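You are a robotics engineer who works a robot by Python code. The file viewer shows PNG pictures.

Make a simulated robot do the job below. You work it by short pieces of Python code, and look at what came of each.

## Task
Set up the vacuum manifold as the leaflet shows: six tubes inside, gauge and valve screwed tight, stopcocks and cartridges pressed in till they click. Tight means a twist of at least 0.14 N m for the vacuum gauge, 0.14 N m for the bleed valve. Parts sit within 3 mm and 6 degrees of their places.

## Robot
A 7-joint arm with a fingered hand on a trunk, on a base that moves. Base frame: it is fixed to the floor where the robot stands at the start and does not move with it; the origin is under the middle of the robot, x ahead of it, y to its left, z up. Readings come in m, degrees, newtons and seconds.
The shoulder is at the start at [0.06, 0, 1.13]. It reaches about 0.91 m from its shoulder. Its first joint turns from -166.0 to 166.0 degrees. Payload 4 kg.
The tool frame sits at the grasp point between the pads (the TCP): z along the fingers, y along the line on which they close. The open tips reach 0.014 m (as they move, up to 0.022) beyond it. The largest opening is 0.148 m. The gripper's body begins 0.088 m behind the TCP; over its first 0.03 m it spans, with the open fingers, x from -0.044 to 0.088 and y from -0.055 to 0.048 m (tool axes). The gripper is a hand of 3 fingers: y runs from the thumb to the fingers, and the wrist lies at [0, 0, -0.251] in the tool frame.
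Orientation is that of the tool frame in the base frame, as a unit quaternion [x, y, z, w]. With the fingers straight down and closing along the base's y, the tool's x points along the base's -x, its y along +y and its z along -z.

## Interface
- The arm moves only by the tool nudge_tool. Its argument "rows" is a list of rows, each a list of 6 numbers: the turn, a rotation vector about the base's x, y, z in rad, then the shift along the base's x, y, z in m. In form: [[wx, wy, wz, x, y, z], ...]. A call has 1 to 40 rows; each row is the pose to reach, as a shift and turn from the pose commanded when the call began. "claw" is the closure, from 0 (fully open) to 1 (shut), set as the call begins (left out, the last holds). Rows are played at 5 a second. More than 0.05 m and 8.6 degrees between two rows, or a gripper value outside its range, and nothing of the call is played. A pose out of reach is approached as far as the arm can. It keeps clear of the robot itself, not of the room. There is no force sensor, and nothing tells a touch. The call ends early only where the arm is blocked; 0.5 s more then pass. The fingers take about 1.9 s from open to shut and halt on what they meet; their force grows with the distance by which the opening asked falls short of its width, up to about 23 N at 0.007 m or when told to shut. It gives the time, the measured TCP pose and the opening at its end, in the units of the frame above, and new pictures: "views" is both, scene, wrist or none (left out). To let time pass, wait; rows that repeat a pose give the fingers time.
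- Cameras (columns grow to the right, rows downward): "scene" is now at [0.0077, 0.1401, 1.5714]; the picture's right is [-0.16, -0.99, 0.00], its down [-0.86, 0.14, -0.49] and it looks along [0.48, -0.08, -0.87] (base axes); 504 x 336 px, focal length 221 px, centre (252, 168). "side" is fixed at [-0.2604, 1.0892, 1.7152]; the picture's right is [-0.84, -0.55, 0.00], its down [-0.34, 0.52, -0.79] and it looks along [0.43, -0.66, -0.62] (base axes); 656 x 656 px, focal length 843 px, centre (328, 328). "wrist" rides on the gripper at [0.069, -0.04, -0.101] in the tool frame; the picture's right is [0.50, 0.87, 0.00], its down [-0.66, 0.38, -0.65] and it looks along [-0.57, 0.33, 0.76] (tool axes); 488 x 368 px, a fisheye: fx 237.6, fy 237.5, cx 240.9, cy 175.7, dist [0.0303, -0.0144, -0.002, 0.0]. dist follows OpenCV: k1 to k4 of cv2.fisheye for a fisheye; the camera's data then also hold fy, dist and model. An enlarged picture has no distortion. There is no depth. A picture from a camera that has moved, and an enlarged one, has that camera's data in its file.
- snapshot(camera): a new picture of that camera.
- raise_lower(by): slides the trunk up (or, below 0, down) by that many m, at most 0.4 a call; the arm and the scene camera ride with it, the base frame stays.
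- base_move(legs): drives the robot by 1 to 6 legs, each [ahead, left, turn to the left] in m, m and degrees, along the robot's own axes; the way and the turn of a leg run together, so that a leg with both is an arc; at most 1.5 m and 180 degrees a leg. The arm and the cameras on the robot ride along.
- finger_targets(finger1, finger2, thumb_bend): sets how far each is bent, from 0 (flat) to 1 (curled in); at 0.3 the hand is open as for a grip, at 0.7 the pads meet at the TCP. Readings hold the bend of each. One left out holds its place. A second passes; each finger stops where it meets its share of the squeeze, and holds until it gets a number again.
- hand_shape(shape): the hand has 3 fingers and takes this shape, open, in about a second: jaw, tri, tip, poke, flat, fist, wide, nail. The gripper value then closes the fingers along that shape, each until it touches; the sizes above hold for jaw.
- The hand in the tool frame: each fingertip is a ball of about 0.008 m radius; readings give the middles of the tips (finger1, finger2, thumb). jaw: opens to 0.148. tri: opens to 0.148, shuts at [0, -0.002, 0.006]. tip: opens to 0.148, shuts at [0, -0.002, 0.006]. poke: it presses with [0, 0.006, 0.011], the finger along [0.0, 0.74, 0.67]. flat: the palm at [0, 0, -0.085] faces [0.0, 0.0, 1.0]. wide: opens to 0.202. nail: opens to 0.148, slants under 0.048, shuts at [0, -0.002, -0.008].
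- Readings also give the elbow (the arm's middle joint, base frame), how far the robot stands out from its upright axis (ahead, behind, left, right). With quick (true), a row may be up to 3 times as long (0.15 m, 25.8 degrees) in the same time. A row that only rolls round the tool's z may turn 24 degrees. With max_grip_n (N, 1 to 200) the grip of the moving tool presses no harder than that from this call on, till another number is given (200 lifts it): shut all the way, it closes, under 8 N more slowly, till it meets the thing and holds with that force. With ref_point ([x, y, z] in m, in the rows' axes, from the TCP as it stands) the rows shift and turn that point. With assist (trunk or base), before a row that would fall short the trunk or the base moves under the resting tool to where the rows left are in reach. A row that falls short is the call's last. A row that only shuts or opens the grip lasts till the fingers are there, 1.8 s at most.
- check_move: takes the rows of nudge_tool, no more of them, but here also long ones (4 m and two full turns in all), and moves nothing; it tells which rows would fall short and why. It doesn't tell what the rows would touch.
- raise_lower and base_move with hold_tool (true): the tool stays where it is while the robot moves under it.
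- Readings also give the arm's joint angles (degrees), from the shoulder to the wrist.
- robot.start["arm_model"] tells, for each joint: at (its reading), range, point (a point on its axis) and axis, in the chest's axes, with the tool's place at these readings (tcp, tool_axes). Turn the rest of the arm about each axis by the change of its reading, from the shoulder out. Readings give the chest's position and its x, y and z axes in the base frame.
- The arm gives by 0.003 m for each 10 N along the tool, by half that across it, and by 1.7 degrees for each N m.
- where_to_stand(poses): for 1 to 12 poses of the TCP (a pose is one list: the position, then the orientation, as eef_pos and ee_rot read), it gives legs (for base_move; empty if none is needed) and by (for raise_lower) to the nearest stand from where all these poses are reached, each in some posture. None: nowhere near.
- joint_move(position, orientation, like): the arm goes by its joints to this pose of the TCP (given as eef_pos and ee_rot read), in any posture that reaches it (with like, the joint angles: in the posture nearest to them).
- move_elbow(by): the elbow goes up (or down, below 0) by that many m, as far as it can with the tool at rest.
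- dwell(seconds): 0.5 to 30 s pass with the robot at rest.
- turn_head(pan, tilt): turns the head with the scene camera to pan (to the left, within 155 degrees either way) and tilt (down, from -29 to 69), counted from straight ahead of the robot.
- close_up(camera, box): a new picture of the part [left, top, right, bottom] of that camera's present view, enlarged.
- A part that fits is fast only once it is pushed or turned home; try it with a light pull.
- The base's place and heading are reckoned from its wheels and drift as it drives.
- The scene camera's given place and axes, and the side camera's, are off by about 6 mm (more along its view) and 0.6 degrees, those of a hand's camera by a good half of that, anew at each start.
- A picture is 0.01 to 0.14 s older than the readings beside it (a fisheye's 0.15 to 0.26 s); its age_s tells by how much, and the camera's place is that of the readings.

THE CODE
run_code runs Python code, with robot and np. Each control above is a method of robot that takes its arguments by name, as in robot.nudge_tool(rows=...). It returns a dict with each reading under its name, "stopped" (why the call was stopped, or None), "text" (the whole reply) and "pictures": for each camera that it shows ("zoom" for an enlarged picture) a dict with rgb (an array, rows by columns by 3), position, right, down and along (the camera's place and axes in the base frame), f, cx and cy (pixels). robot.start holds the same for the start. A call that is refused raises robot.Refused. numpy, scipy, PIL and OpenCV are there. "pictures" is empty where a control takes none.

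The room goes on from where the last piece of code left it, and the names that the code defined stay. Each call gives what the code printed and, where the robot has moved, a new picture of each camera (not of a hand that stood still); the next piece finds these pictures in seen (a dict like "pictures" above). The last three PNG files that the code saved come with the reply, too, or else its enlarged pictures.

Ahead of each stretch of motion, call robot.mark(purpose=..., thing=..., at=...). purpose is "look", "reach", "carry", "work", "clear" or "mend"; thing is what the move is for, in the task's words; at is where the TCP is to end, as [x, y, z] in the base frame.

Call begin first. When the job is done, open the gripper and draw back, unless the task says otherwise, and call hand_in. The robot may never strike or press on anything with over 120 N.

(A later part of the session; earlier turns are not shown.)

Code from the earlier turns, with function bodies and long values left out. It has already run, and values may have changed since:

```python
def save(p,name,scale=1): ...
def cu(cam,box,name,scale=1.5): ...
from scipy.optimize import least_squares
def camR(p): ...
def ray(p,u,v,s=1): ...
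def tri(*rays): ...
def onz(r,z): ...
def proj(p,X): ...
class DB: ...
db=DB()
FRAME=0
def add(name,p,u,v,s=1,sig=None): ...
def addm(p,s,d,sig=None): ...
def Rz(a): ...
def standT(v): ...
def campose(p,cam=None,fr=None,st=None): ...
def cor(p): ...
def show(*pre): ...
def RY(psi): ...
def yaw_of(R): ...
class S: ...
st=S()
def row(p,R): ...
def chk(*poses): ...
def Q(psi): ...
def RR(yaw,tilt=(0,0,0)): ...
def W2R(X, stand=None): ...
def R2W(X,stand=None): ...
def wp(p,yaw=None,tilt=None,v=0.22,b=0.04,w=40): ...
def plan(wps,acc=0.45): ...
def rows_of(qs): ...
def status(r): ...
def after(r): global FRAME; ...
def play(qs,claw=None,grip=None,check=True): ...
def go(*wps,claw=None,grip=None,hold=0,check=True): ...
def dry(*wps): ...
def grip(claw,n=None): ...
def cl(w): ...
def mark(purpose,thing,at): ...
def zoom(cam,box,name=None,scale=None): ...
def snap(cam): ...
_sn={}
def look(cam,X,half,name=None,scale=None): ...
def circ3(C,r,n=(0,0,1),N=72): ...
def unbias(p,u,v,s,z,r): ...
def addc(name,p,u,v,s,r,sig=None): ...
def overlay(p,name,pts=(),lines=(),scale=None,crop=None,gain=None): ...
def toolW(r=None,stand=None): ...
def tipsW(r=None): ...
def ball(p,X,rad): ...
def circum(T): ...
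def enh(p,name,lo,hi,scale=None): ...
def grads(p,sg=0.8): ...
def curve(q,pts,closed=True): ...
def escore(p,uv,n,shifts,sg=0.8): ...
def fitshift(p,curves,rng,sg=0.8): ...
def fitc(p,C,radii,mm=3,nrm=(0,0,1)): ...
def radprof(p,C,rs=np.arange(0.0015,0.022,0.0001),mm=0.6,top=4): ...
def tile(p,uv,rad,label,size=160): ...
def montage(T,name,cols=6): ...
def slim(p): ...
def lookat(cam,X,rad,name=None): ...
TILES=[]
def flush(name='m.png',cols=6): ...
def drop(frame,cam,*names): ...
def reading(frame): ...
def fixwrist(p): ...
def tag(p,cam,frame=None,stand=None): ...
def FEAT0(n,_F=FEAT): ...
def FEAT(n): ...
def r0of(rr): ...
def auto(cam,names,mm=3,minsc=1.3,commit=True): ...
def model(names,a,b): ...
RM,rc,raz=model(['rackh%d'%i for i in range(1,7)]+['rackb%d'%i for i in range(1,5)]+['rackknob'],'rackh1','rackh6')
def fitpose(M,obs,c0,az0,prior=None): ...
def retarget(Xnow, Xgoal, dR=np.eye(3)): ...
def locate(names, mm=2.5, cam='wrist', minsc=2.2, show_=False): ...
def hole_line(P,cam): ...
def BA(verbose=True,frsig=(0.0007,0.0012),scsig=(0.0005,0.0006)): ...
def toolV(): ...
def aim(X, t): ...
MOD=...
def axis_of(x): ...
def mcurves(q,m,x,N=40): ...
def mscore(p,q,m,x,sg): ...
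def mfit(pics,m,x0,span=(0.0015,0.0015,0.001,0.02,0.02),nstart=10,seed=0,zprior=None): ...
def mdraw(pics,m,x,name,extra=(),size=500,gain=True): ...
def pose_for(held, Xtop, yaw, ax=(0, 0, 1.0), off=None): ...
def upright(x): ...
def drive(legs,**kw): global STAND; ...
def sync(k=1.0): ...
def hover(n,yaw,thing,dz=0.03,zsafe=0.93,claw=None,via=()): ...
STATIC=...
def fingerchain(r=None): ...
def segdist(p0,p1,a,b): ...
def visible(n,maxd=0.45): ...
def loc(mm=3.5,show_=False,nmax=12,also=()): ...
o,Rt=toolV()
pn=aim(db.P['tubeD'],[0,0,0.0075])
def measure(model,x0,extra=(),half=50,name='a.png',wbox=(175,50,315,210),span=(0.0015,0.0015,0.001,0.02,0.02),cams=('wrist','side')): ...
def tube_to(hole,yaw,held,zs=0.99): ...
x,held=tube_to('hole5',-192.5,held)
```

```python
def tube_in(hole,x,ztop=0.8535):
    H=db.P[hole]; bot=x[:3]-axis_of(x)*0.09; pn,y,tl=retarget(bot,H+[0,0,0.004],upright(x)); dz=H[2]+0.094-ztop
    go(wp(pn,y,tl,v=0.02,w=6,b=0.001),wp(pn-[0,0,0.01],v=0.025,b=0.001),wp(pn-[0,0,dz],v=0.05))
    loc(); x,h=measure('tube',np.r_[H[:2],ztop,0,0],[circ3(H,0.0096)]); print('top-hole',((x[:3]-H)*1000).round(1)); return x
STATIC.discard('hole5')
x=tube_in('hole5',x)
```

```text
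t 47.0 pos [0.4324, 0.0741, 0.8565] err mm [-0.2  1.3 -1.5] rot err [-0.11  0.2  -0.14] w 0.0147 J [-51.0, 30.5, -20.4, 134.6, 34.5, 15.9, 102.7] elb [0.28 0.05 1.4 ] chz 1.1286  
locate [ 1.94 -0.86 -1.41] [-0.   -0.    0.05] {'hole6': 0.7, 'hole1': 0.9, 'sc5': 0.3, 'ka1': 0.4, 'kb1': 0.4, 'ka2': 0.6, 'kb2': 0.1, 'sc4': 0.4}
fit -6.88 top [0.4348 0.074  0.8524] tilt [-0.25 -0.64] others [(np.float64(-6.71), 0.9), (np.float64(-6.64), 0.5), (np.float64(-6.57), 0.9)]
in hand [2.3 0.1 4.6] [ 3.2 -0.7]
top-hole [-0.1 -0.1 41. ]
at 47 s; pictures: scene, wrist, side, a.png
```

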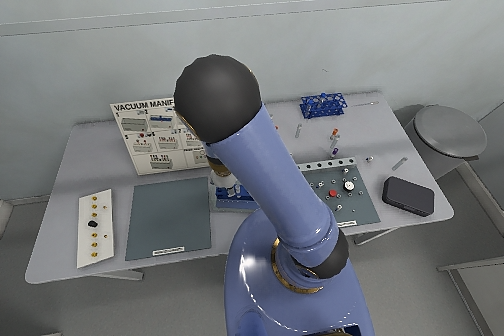

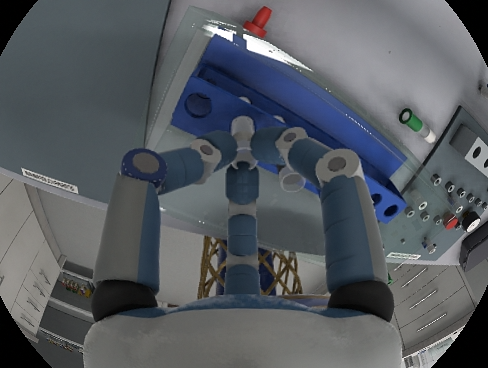

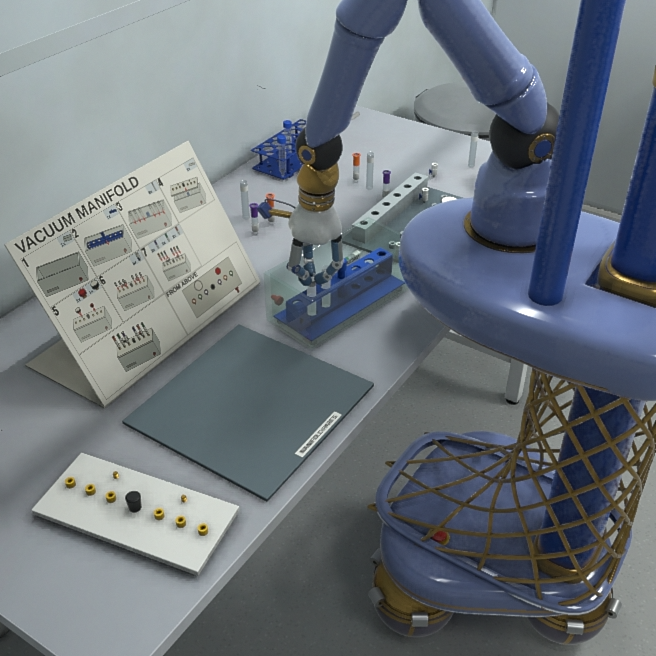

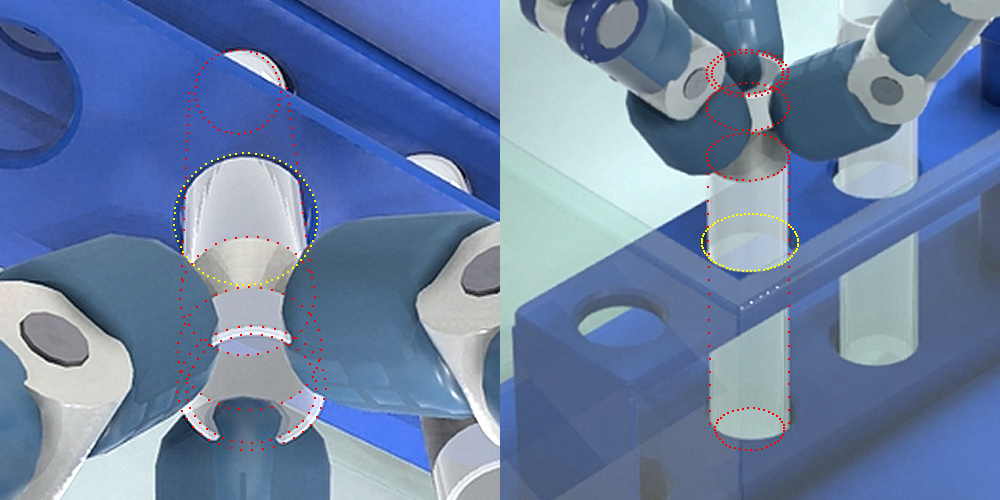

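```python
def release(w,thing,rise=0.03):
    mark('clear',thing,st.p); grip(cl(w),200); return wp(st.p+[0,0,rise],v=0.1,b=0.012)
def pick_tube(n,yaw,via,zt=0.006):
    hover(n,yaw,'tube',via=via,claw=cl(0.028)); loc(also=[n]); BA(False); o,Rt=toolV(); print('tube in tool',(Rt.T@(db.P[n]-o)*1000).round(1))
    pn=aim(db.P[n],[0,0,zt]); assert np.linalg.norm((pn-st.p)[:2])<0.005
    go(wp(pn,v=0.06)); grip(1.0,10); STATIC.discard(n); print(circum(st.r['fingertips']))
    loc(); return measure('tube',np.r_[db.P[n]+[0,0,0.001],0,0])
BA(False)
up=release(0.028,'tube')
x,held=pick_tube('tubeE',-132.5,[up,wp(st.p+[0.03,-0.04,0.075],-185,[0,0,0],b=0.03)])
```

```text
BA rms 0.44 n 315 big: []
stand 1 [-0.8  0.2] 0.14; frame off [ 0.6  0.1 -0.7] [-0.01  0.02  0.02]
t 48.2 pos [0.4325, 0.0741, 0.8568] err mm [-0.1  1.3 -1.2] rot err [-0.    0.08 -0.13] w 0.0277 J [-50.9, 30.5, -20.4, 134.6, 34.5, 15.8, 102.6] elb [0.28 0.04 1.4 ] chz 1.1285  
t 52.1 pos [0.6015, -0.4072, 0.8645] err mm [ 1.3  2.2 -1.1] rot err [-0.01 -0.26  0.15] w 0.0272 J [22.1, 53.3, -18.5, 81.1, 19.8, 48.6, -4.6] elb [ 0.41 -0.22  1.3 ] chz 1.1292  
locate [-0.59  0.52  0.31] [ 0.01 -0.05 -0.05] {'tubeE': 4.2, 'pur2': 3.2, 'blk5': 1.7, 'blk4': 0.9, 'blk3': 0.3, 'sc3': 1.0, 'sc2': 1.6, 'ka5': 4.2, 'gauge': 0.8, 'valve': 3.1, 'kb6': 1.4, 'kb3': 2.9}
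BA rms 0.44 n 323 big: []
stand 1 [-0.9  0.2] 0.13; frame off [-0.2  0.5 -0.1] [ 0.01 -0.02 -0.03]
tube in tool [-1.2  0.5 29.3]
t 53.2 pos [0.6012, -0.4092, 0.8426] err mm [1.4 1.4 0.2] rot err [ 0.05 -0.1   0.15] w 0.0272 J [22.7, 55.8, -17.7, 80.8, 20.4, 46.3, -5.0] elb [ 0.42 -0.23  1.29] chz 1.1292  
t 54.7 pos [0.6012, -0.4092, 0.8427] err mm [1.4 1.4 0.3] rot err [-0.01 -0.26  0.15] w 0.0121 J [22.7, 55.8, -17.7, 80.9, 20.4, 46.3, -5.0] elb [ 0.42 -0.23  1.29] chz 1.1292  
(array([-0.0005,  0.0011]), np.float64(0.013702087154049716))
locate [-1.11 -0.52  0.63] [ 0.02 -0.03  0.11] {'pur2': 3.4, 'blk5': 0.5, 'blk4': 0.6, 'sc3': 0.3, 'blk3': 0.8, 'sc2': 0.3, 'ka5': 4.3, 'ka6': 0.7, 'ka4': 0.2, 'gauge': 0.2, 'kb4': 0.5}
fit -8.52 top [ 0.5998 -0.408   0.837 ] tilt [-1.73  0.4 ] others [(np.float64(-8.52), 0.0), (np.float64(-8.28), 0.7), (np.float64(-8.16), 1.2)]
in hand [-0.9  0.3  4.8] [-0.7 -1.4]
at 55 s; pictures: scene, wrist, side, a.png
```

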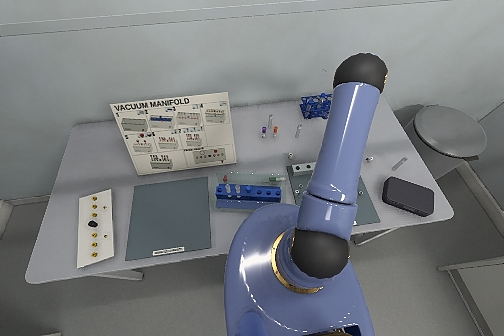

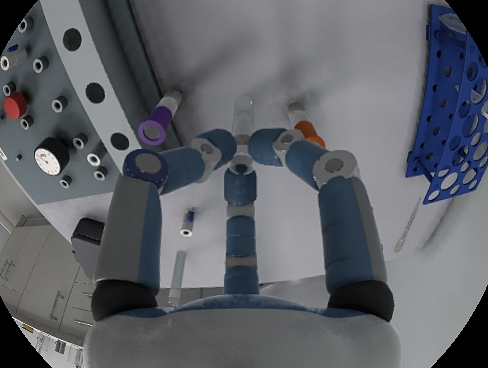

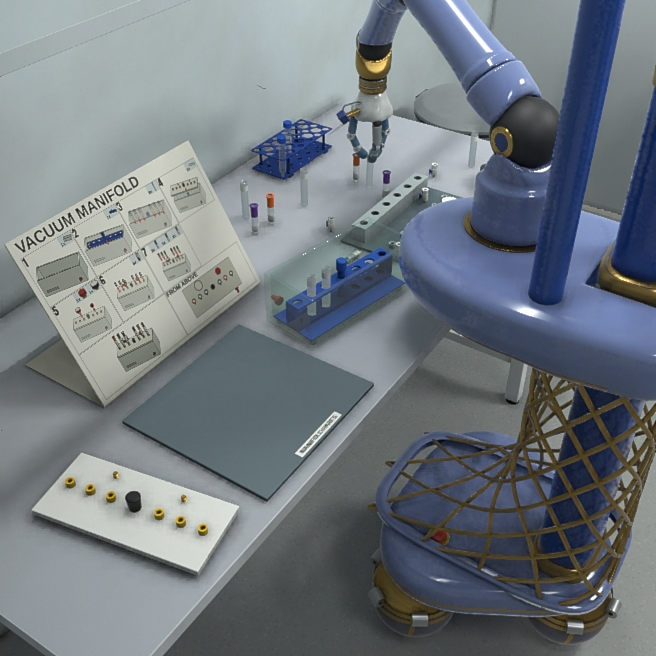

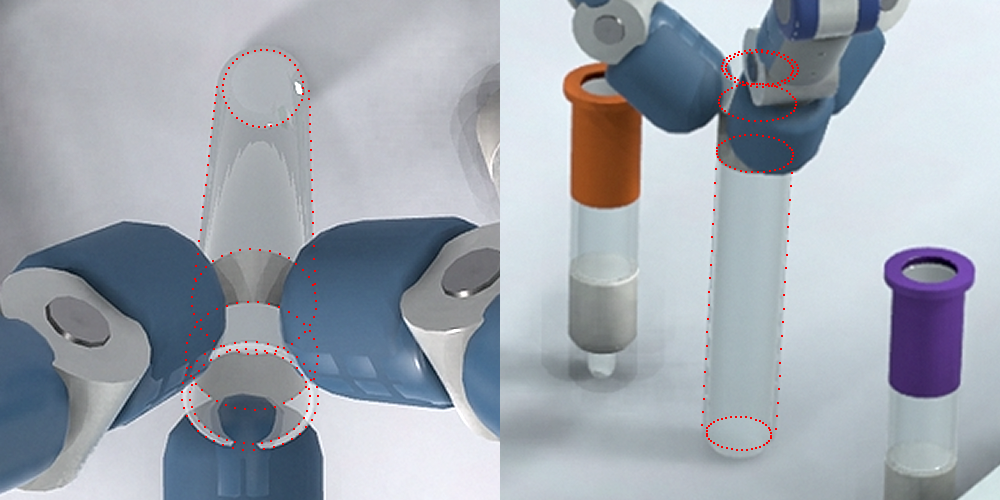

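```python
def locate(names,mm=2.5,cam='wrist',minsc=2.0,show_=False):
    out=auto(cam,names,mm=mm,commit=False); good={n:v for n,v in out.items() if v[2]>minsc}; st.found=out
    key=(cam,FRAME)
    def res(x):
        r=[]
        for n,(p,uv,sc,e) in good.items():
            o,R=campose(p,None,{key:x}); c=(db.P[n]-o)@R; pxm=p['f']/c[2]; r+=list((c[:2]/c[2]*p['f']+[p['cx'],p['cy']]-uv)/max(0.4,pxm*0.0002))
        return np.r_[r,x/np.array([0.001]*3+[0.0013]*3)]
    sol=least_squares(res,np.zeros(6),x_scale=1e-3,loss='soft_l1',f_scale=1.5); db.fr[key]=sol.x
    e=np.linalg.norm(sol.fun[:-6].reshape(-1,2),axis=1)
    for (n,(p,uv,sc,_e)),ee in zip(good.items(),e):
        if ee<5.5: pxm=p['f']/np.linalg.norm(db.P[n]-p['position']); add(n,p,uv[0],uv[1],1,max(0.4,pxm*0.0002))
    print('locate',(sol.x[:3]*1000).round(2),np.degrees(sol.x[3:]).round(2),{n:round(float(v),1) for n,v in zip(good,e)})
    if show_: flush()
    else: TILES.clear()
def direct(n):
    p,uv,sc,e=st.found[n]; X=onz(ray(cor(p),*uv),db.P[n][2]); print(n,'direct-map',((X-db.P[n])*1000).round(1),'score',round(sc,1)); return X
x,held=tube_to('hole3',-132.5,held,zs=0.98)
```

```text
t 58.7 pos [0.4115, -0.0386, 0.9139] err mm [ 0.1 -0.6 -0.6] rot err [-0.02 -0.29  0.04] w 0.0124 J [-23.2, 14.1, -10.5, 143.1, 6.8, 23.7, 49.0] elb [ 0.26 -0.06  1.45] chz 1.1292  
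locate [ 1.24 -0.01 -0.73] [0.04 0.13 0.03] {'ka1': 0.5, 'gre1': 0.2, 'ka2': 0.2, 'sc1': 0.4, 'sc4': 0.4, 'pur1': 0.6, 'ora1': 0.7, 'tubeB': 0.8}
fit -8.83 top [ 0.4129 -0.0391  0.9086] tilt [ 1.51 -1.5 ] others [(np.float64(-8.83), 0.0), (np.float64(-8.77), 0.8), (np.float64(-8.77), 0.6)]
in hand [-1.3  1.9  5.8] [-0.3  1.7]
bottom-hole [0.4 0.9 8. ] top-hole [ 2.7 -1.4 97.9]
at 59 s; pictures: scene, wrist, side, a.png
```

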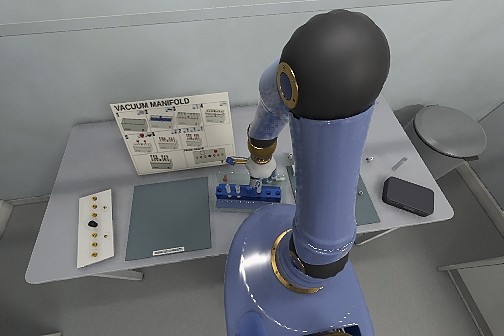

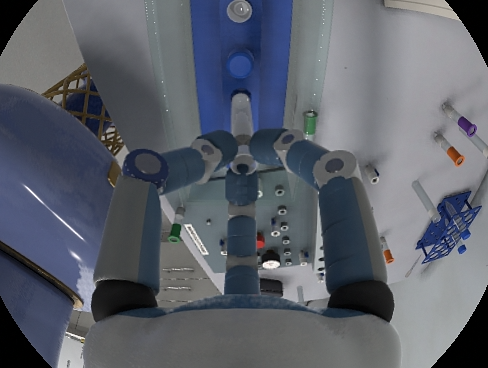

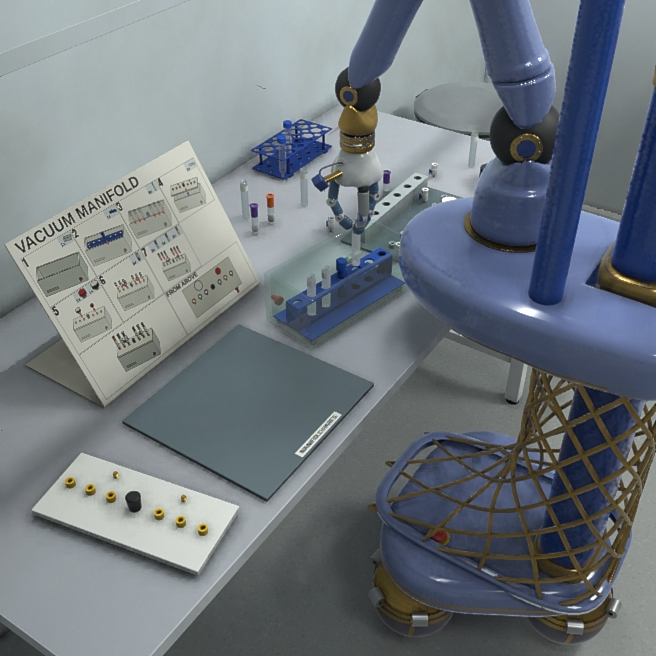

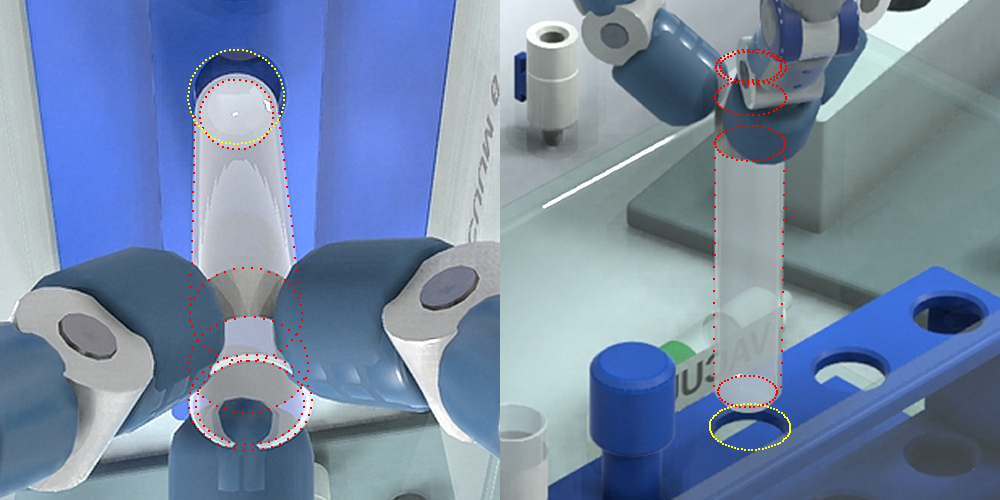

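```python
STATIC.discard('hole3')
x=tube_in('hole3',x)
```

```text
t 60.8 pos [0.4103, -0.035, 0.8586] err mm [ 1.8  1.4 -0.7] rot err [-0.29 -0.18  0.05] w 0.0124 J [-22.3, 24.9, -7.3, 144.6, 8.1, 10.2, 49.9] elb [ 0.31 -0.04  1.42] chz 1.1292  
locate [ 0.2   2.62 -2.2 ] [-0.06  0.02 -0.06] {'ka1': 0.5, 'ka2': 0.2, 'sc1': 0.6, 'sc4': 0.3, 'ka4': 0.2, 'tubeB': 1.0}
fit -7.38 top [ 0.4115 -0.0377  0.8551] tilt [0.2  0.59] others [(np.float64(-7.25), 0.7), (np.float64(-7.19), 0.5), (np.float64(-7.16), 1.0)]
in hand [-1.2  2.8  7. ] [0.2 1.4]
top-hole [ 1.3 -0.  44.4]
at 61 s; pictures: scene, wrist, side, a.png
```

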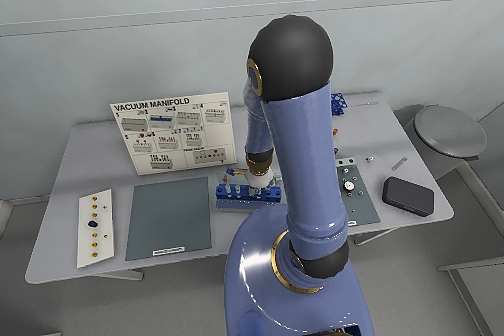

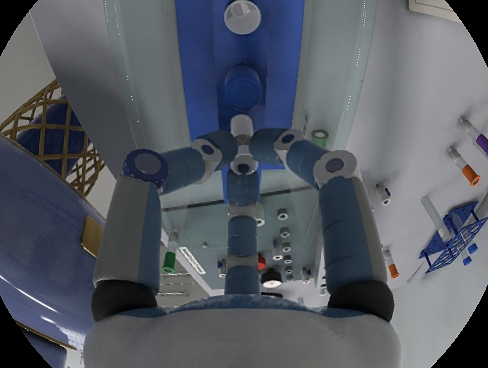

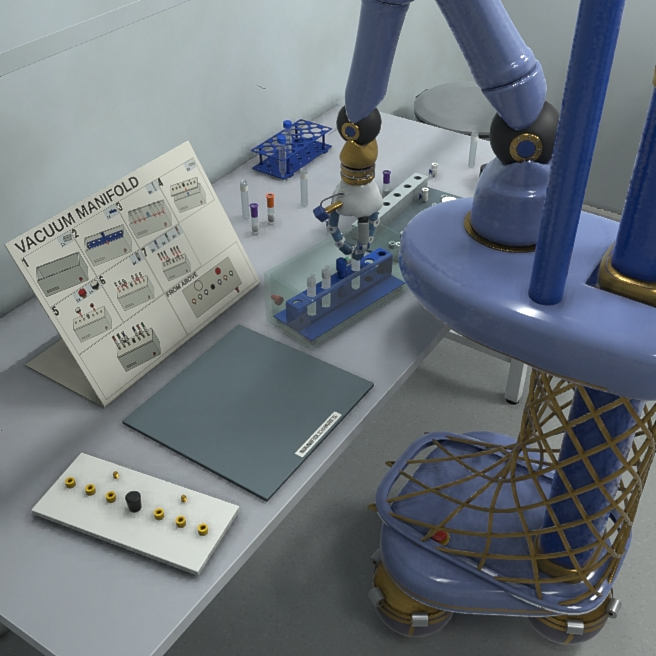

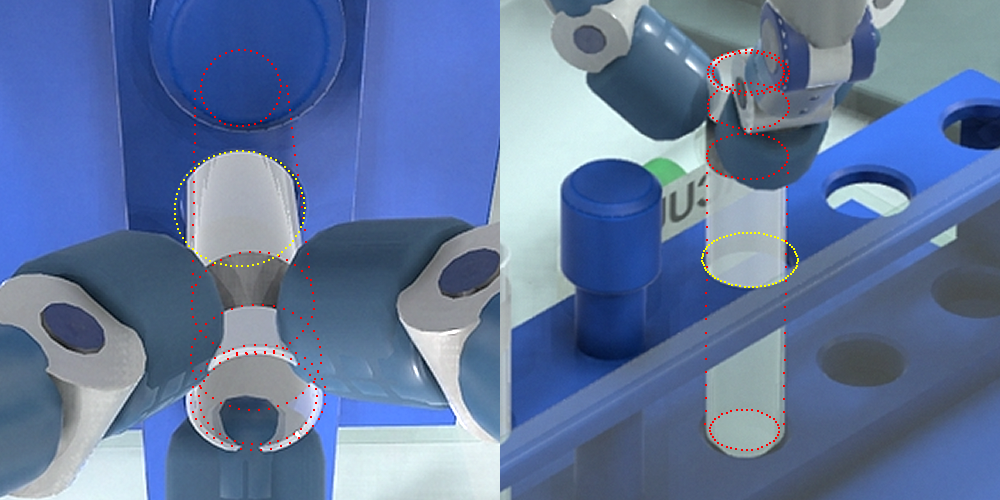

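```python
def pick_tube(n,yaw,via,zt=0.006):
    hover(n,yaw,'tube',via=via,claw=cl(0.028)); loc(also=[n]); BA(False); X=direct(n); o,Rt=toolV(); print('tube in tool',(Rt.T@(X-o)*1000).round(1))
    pn=aim(X,[0,0,zt]); assert np.linalg.norm((pn-st.p)[:2])<0.005
    go(wp(pn,v=0.06)); grip(1.0,10); STATIC.discard(n); print(circum(st.r['fingertips']))
    loc(); return measure('tube',np.r_[X+[0,0,0.001],0,0])
up=release(0.028,'tube')
db.P['rackknob2']=np.r_[(db.P['hole3']+db.P['hole4'])[:2]/2,db.P['hole3'][2]+0.0376]
_=auto('wrist',['rackknob2'],mm=4); TILES.clear()
x,held=pick_tube('tubeA',-132.5,[up,wp(st.p+[0.05,-0.015,0.07],-132.5,[0,0,0],b=0.03)],zt=0.007)
_=auto('side',['rackknob2'],mm=2); flush(); BA(); show('hole','rackknob2','speck','ch1')
```

```text
t 62.0 pos [0.4102, -0.035, 0.8591] err mm [ 1.7  1.4 -0.2] rot err [-0.09 -0.34  0.05] w 0.0273 J [-22.2, 24.8, -7.3, 144.7, 8.1, 10.1, 49.9] elb [ 0.31 -0.04  1.42] chz 1.1292  
t 65.3 pos [0.7628, -0.1546, 0.8645] err mm [ 1.4 -0.8 -1.1] rot err [ 0.05 -0.1   0.15] w 0.0276 J [-0.2, 64.7, -10.9, 55.2, 11.4, 60.7, 32.2] elb [ 0.46 -0.11  1.24] chz 1.129  
locate [-0.1   0.14 -0.38] [-0.03 -0.12 -0.06] {'tubeA': 0.8, 'pur1': 0.9, 'tubeB': 0.5, 'blk1': 0.1, 'blk2': 0.6, 'ka1': 0.4, 'ka2': 0.0, 'sc5': 0.3}
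BA rms 0.43 n 354 big: []
stand 1 [-0.8  0.2] 0.14; frame off [-0.3  0.2 -0.5] [-0.02 -0.08 -0.05]
tubeA direct-map [-0. -0.  0.] score 2.5
tube in tool [-1.6 -0.9 29.6]
t 66.1 pos [0.7613, -0.1548, 0.8425] err mm [ 1.6 -0.5 -0.5] rot err [ 0.05 -0.1   0.15] w 0.0276 J [-0.1, 66.6, -10.7, 55.7, 11.6, 58.5, 32.0] elb [ 0.47 -0.11  1.23] chz 1.129  
t 67.6 pos [0.7614, -0.1547, 0.8429] err mm [ 1.7 -0.4 -0.1] rot err [ 0.09 -0.21  0.15] w 0.0124 J [-0.1, 66.5, -10.7, 55.8, 11.5, 58.4, 32.0] elb [ 0.47 -0.11  1.23] chz 1.129  
(array([-0.0002,  0.0002]), np.float64(0.013307381481564339))
locate [-0.63  0.08 -0.05] [ 0.   -0.08 -0.03] {'pur1': 0.3, 'tubeB': 0.4, 'sc1': 0.2, 'blk1': 0.1, 'blk2': 0.2, 'ka1': 0.6, 'ka2': 0.2}
fit -8.15 top [ 0.7604 -0.1535  0.8371] tilt [-1.25 -1.35] others [(np.float64(-8.15), 0.0), (np.float64(-8.15), 0.0), (np.float64(-8.12), 0.2)]
in hand [-1.   0.7  5.8] [-1.6  0.2]
BA rms 0.43 n 363 big: []
side [ 2.1  2.6 10.8] [-0.31 -0.09  0.13] sd [1.4 2.3 2.1] [0.04 0.05 0.05]
scene [ 1.  -0.2 -9.2] [ 0.26 -0.2  -0.11] sd [1.2 1.7 2.4] [0.08 0.07 0.05]
wrist [-0.1 -1.5 -2.4] [ 0.11 -0.27  0.04] sd [0.3 1.7 2. ] [0.03 0.04 0.04]
stand 1 [-0.9  0.2] 0.14; frame off [-0.5  0.1 -0.1] [ 0.   -0.07 -0.02]
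ch1 [0.5047 0.1211 0.8573] [0.6 0.6 2.7]
hole1 [ 0.3954 -0.1059  0.8107] [0.3 0.3 2.7]
hole2 [ 0.4028 -0.0718  0.8106] [0.3 0.3 2.7]
hole3 [ 0.4102 -0.0377  0.8106] [0.3 0.3 2.7]
hole4 [0.4272 0.0404 0.8107] [0.3 0.3 2.7]
hole5 [0.4347 0.0745 0.8107] [0.3 0.3 2.7]
hole6 [0.4421 0.1086 0.8107] [0.3 0.3 2.7]
rackknob2 [0.418  0.0027 0.85  ] [0.6 0.9 2.8]
speck [ 0.5346 -0.045   0.7458] [0.4 0.4 2.7]
at 68 s; pictures: scene, wrist, side, a.png, m.png
```

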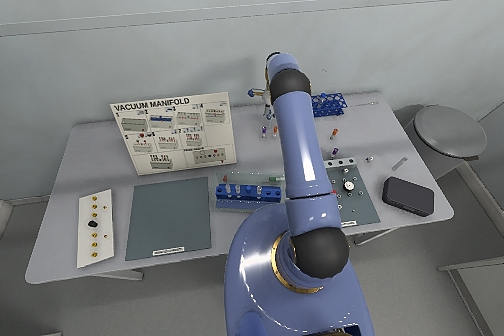

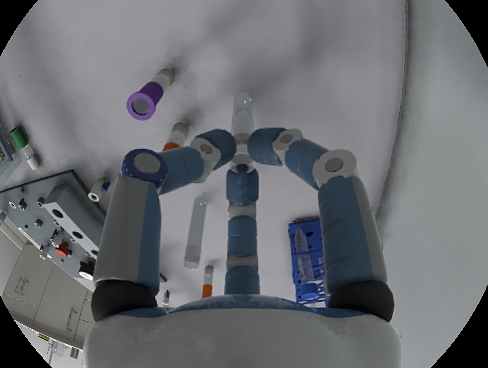

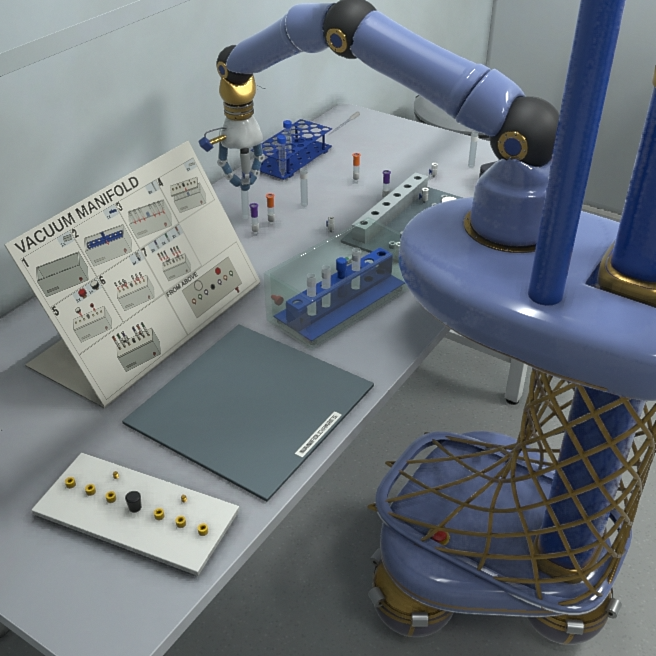

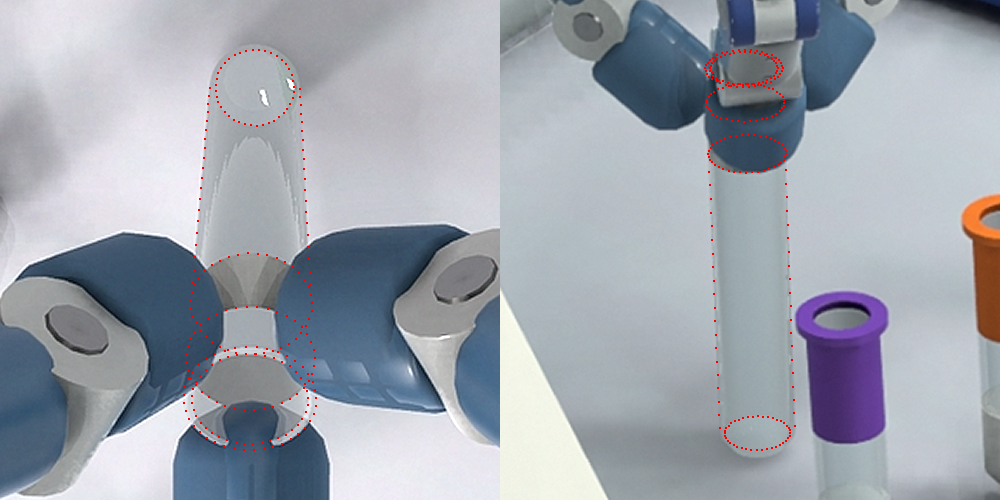

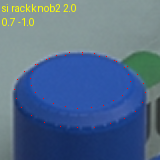

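```python
def top_feature(n,hole):
    db.P[n]=np.r_[db.P[hole][:2],db.P[hole][2]+0.0408]; db.groups.setdefault('intube',[]).append(n); r=auto('side',[n],mm=2); db.P[n]=onz(ray(cor(r[n][0]),*r[n][1]),db.P[n][2]); STATIC.add(n)
top_feature('tube_4','hole4'); top_feature('tube_5','hole5'); top_feature('tube_3','hole3'); flush(); show('tube_')
db.obs=[o for o in db.obs if not(o[0]=='rackknob2' and o[1]['cam']=='wrist')]; db.P['rackknob2']=np.r_[(db.P['hole3']+db.P['hole4'])[:2]/2,db.P['hole3'][2]+0.038]; STATIC.add('rackknob2')
x,held=tube_to('hole6',-132.5,held,zs=0.985)
```

```text
tube_3 [ 0.41   -0.0367  0.8514] [0. 0. 0.]
tube_4 [0.426  0.0408 0.8515] [0. 0. 0.]
tube_5 [0.4342 0.0764 0.8515] [0. 0. 0.]
t 71.7 pos [0.4438, 0.1068, 0.914] err mm [ 0.4 -1.9 -1.5] rot err [ 0.1  -0.09  0.04] w 0.0128 J [-41.3, 24.0, -6.8, 125.2, 4.5, 31.7, 73.5] elb [0.28 0.01 1.42] chz 1.129  
locate [ 0.26 -0.82 -0.13] [ 0.02  0.01 -0.02] {'pur1': 0.2}
fit -7.96 top [0.444  0.1085 0.9088] tilt [-1.   -0.04] others [(np.float64(-7.95), 0.2), (np.float64(-7.94), 0.3), (np.float64(-7.93), 0.2)]
in hand [-0.7  0.2  5.2] [-1.4 -0.5]
bottom-hole [ 3.5 -0.   8.1] top-hole [ 1.9 -0.1 98.1]
at 72 s; pictures: scene, wrist, side, m.png, a.png
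```

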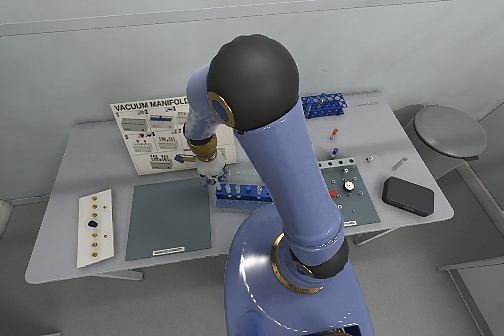

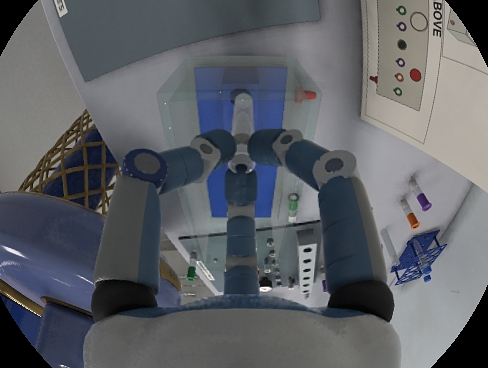

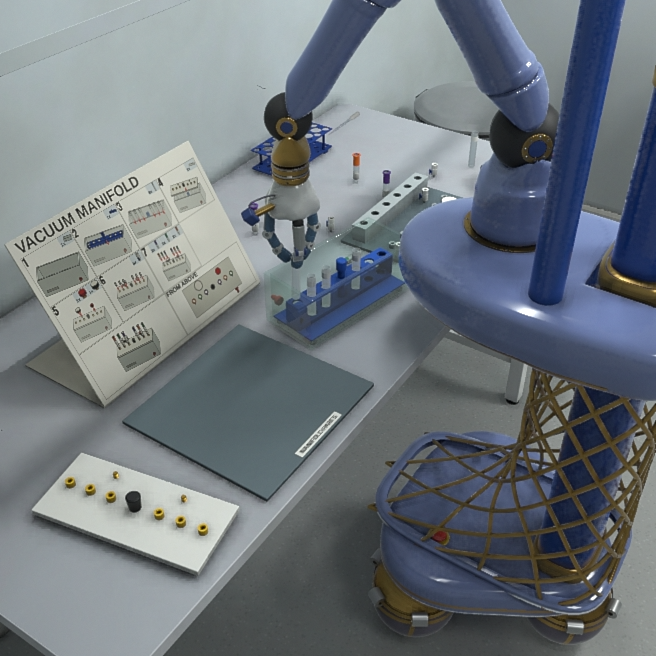

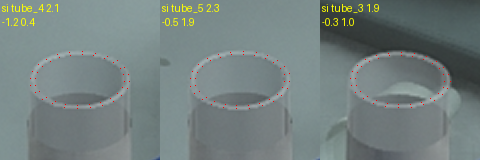

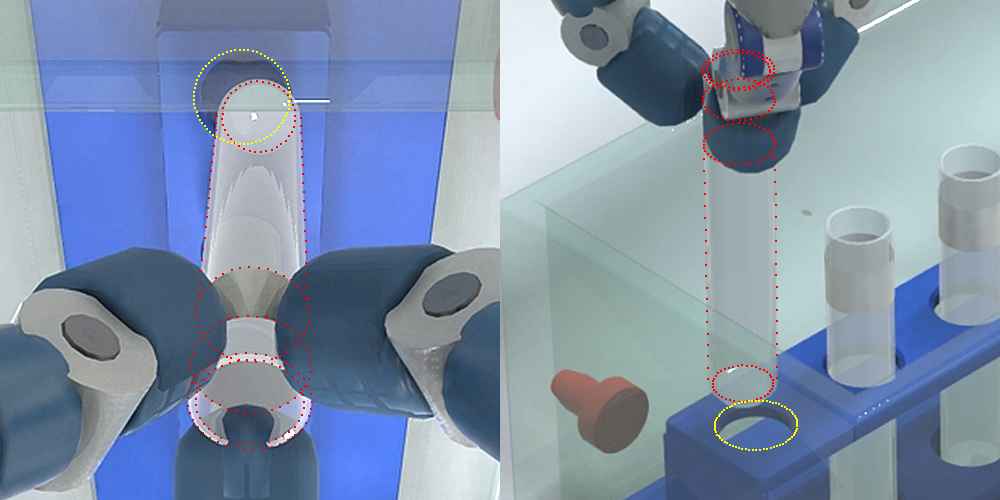

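```python
drop(FRAME,'wrist'); db.fr.pop(('wrist',FRAME))
locate(['hole6','pur1','ora1','gre1','blk1','blk2','blk3','tubeB'],mm=3.5,minsc=1.5,show_=True)
wt=zoom('wrist',[150,40,330,220])
H=db.P['hole6']; Hc=(db.P['hole1']+H)/2; u=H-db.P['hole1']; Rr=Rz(np.arctan2(u[1],u[0]))
overlay(wt,'b.png',[db.P['ch1'],db.P['ch4']]+[Hc+Rr@RM['rackb%d'%i] for i in range(1,5)],[circ3(H,0.0096)],gain=(20,190))
x,h=measure('tube',x,[circ3(H,0.0096)]); bot=x[:3]-axis_of(x)*0.09; print('bottom-hole',((bot-H)*1000).round(1),'top-hole',((x[:3]-H)*1000).round(1))
```

```text
locate [ 0.07 -0.92 -0.85] [ 0.04 -0.05  0.04] {'hole6': 1.0, 'pur1': 1.5, 'ora1': 0.2, 'gre1': 0.9, 'blk1': 0.3, 'blk2': 0.4, 'blk3': 1.0, 'tubeB': 0.8}
fit -8.04 top [0.4438 0.1091 0.9091] tilt [-0.95  0.18] others [(np.float64(-8.04), 0.0), (np.float64(-8.02), 0.2), (np.float64(-8.01), 0.2)]
in hand [-0.7  0.3  5.3] [-1.2 -0.7]
bottom-hole [3.2 0.2 8.5] top-hole [ 1.7  0.5 98.5]
at 72 s; pictures: m.png, b.png, a.png
```

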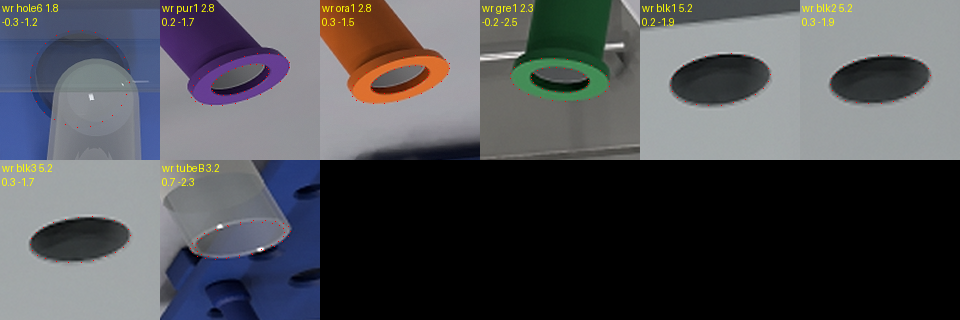

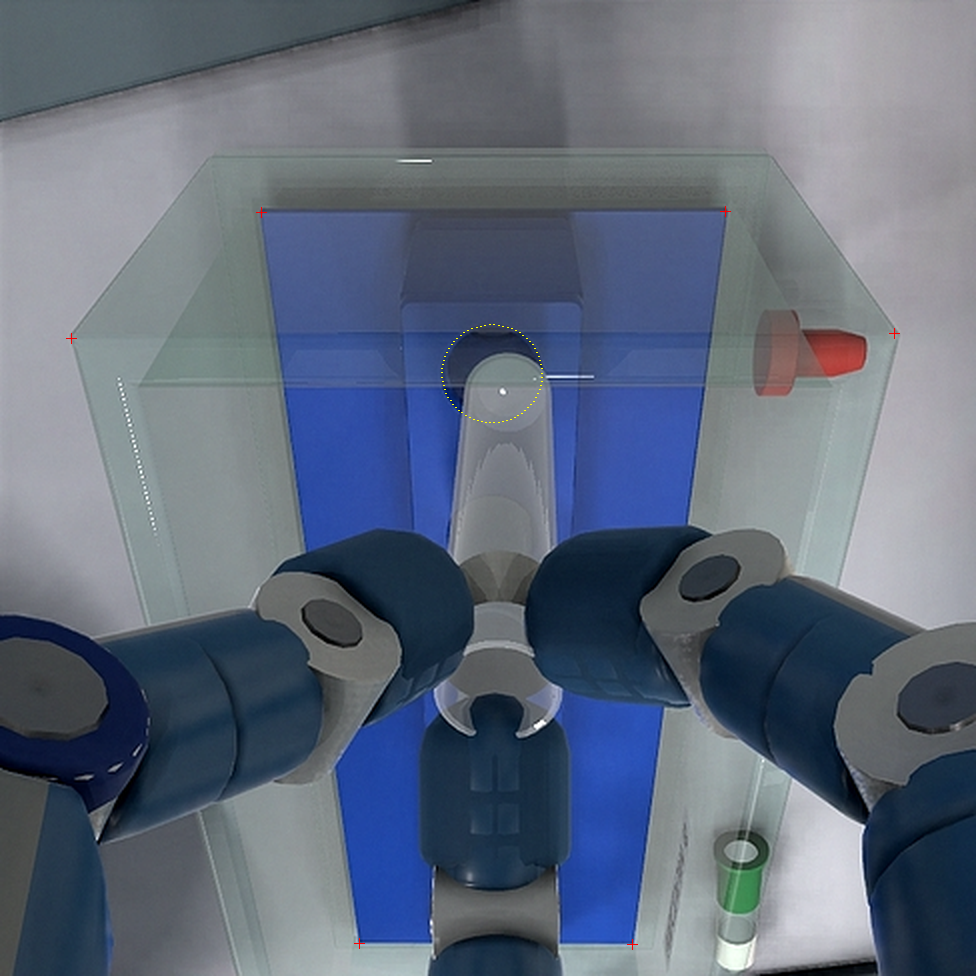

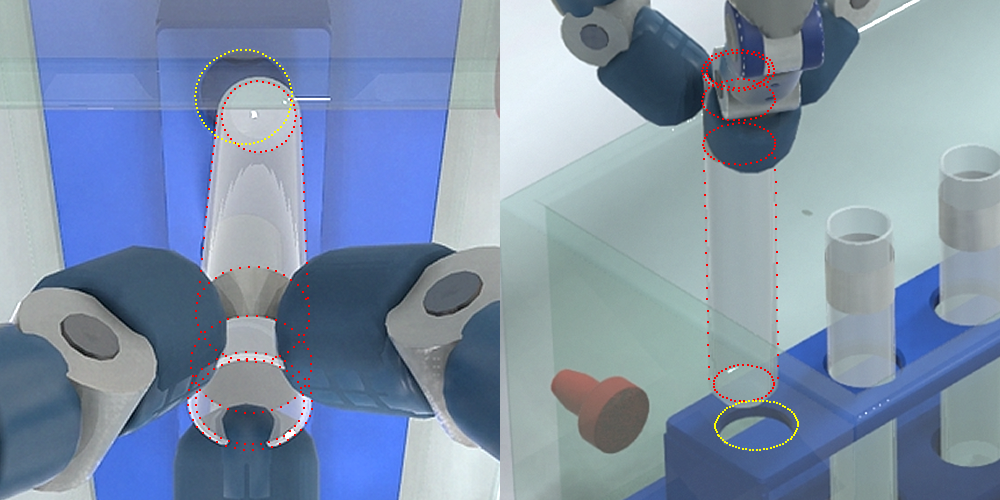

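```python
STATIC.discard('hole6')
def tube_in(hole,x,ztop=0.853,marks=None):
    H=db.P[hole]; bot=x[:3]-axis_of(x)*0.09; pn,y,tl=retarget(bot,H+[0,0,0.004],upright(x)); dz=H[2]+0.094-ztop
    go(wp(pn,y,tl,v=0.02,w=6,b=0.001),wp(pn-[0,0,0.01],v=0.025,b=0.001),wp(pn-[0,0,dz],v=0.05))
    if marks: locate(marks,mm=3.5,minsc=1.8)
    else: loc()
    x,h=measure('tube',np.r_[H[:2],ztop,0,0],[circ3(H,0.0096),circ3(H-[0,0,0.0423],0.0096)]); print('top-hole',((x[:3]-H)*1000).round(1),'at lower plate',((x[:3]-axis_of(x)*(x[2]-0.769)-H)*1000).round(1)); return x
x=tube_in('hole6',x,0.870,['pur1','ora1','gre1','blk1','blk2','blk3','tubeB','rackknob2'])
_=look('side',db.P['hole6']+[0,0,0.04],45,'b.png')
```

```text
t 73.2 pos [0.4426, 0.1075, 0.8759] err mm [ 0.7 -0.7 -0.4] rot err [-0.19 -0.22  0.04] w 0.0128 J [-39.6, 29.8, -5.2, 125.1, 6.4, 26.7, 71.4] elb [0.3  0.02 1.4 ] chz 1.129  
locate [ 0.12  1.49 -1.8 ] [-0.03 -0.01  0.06] {'pur1': 1.1, 'ora1': 0.1, 'gre1': 0.2, 'blk1': 0.2, 'blk2': 0.2, 'blk3': 0.1, 'tubeB': 1.1}
fit -7.12 top [0.4418 0.1083 0.873 ] tilt [-0.07 -0.39] others [(np.float64(-7.11), 0.1), (np.float64(-6.97), 0.6), (np.float64(-6.72), 2.2)]
in hand [-0.7  0.2  5.2] [-1.6 -0.4]
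top-hole [-0.3 -0.3 62.4] at lower plate [ -0.2   0.4 -41.7]
at 73 s; pictures: scene, wrist, side, a.png, b.png
```

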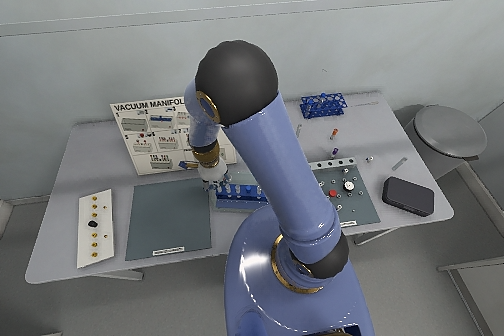

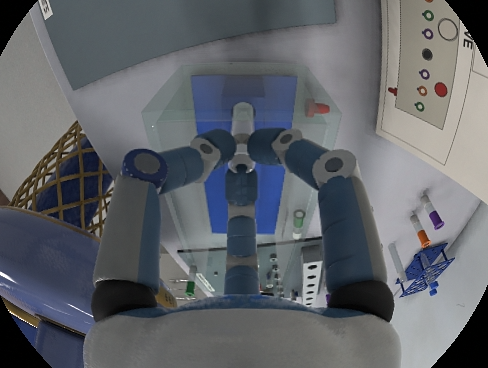

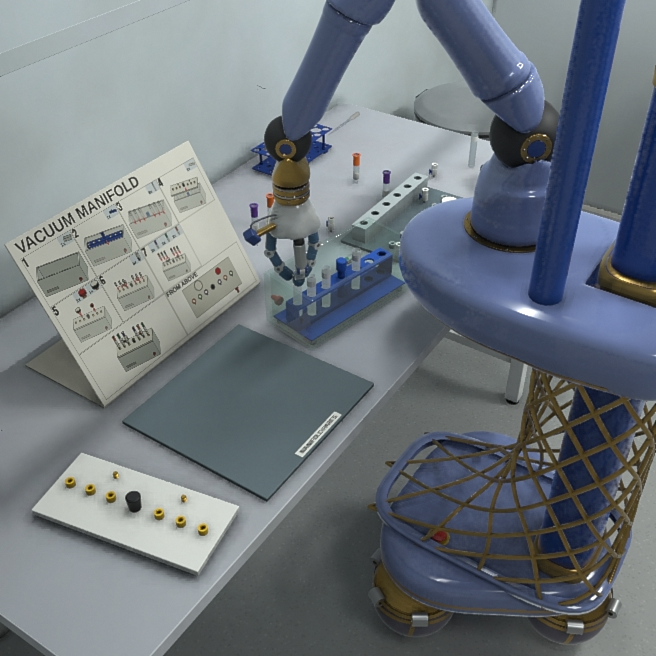

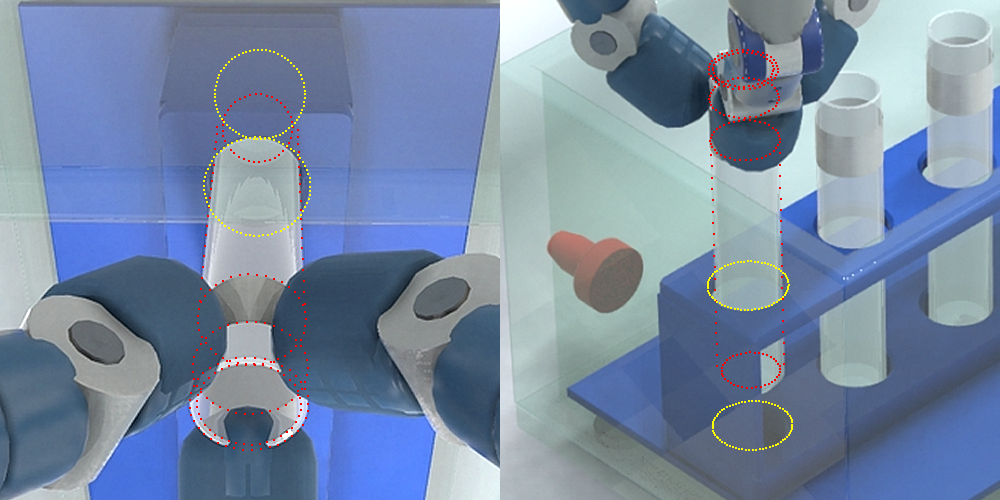

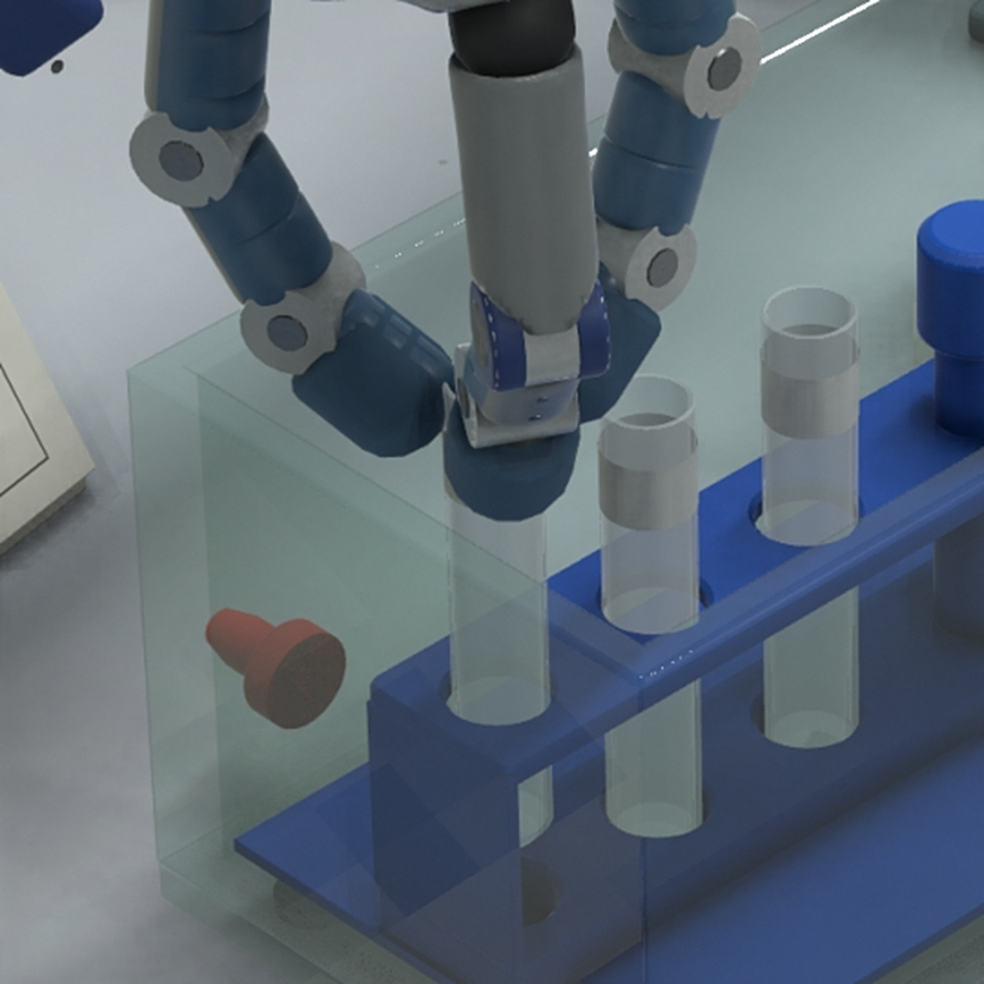

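```python
go(wp(st.p-[0,0,0.006],v=0.03))
mark('clear','tube',st.p); grip(cl(0.02),200)
_=look('side',db.P['hole6']+[0,0,0.02],45,'b.png')
db.P['tube_6']=np.r_[db.P['hole6'][:2],0.8515]; _=auto('side',['tube_6'],commit=False); _=auto('wrist',['tube_6'],commit=False); flush()
```

```text
t 73.8 pos [0.4422, 0.1087, 0.8697] err mm [ 0.3  0.5 -0.6] rot err [-0.19 -0.22  0.04] w 0.0127 J [-39.6, 30.8, -5.0, 125.2, 6.6, 25.7, 71.4] elb [0.3  0.03 1.4 ] chz 1.129  
t 75.1 pos [0.4423, 0.1089, 0.8699] err mm [ 0.4  0.7 -0.4] rot err [-0.19 -0.22  0.04] w 0.0201 J [-39.6, 30.8, -5.0, 125.2, 6.6, 25.7, 71.4] elb [0.3  0.03 1.4 ] chz 1.129
at 75 s; pictures: scene, wrist, side, b.png, m.png
```

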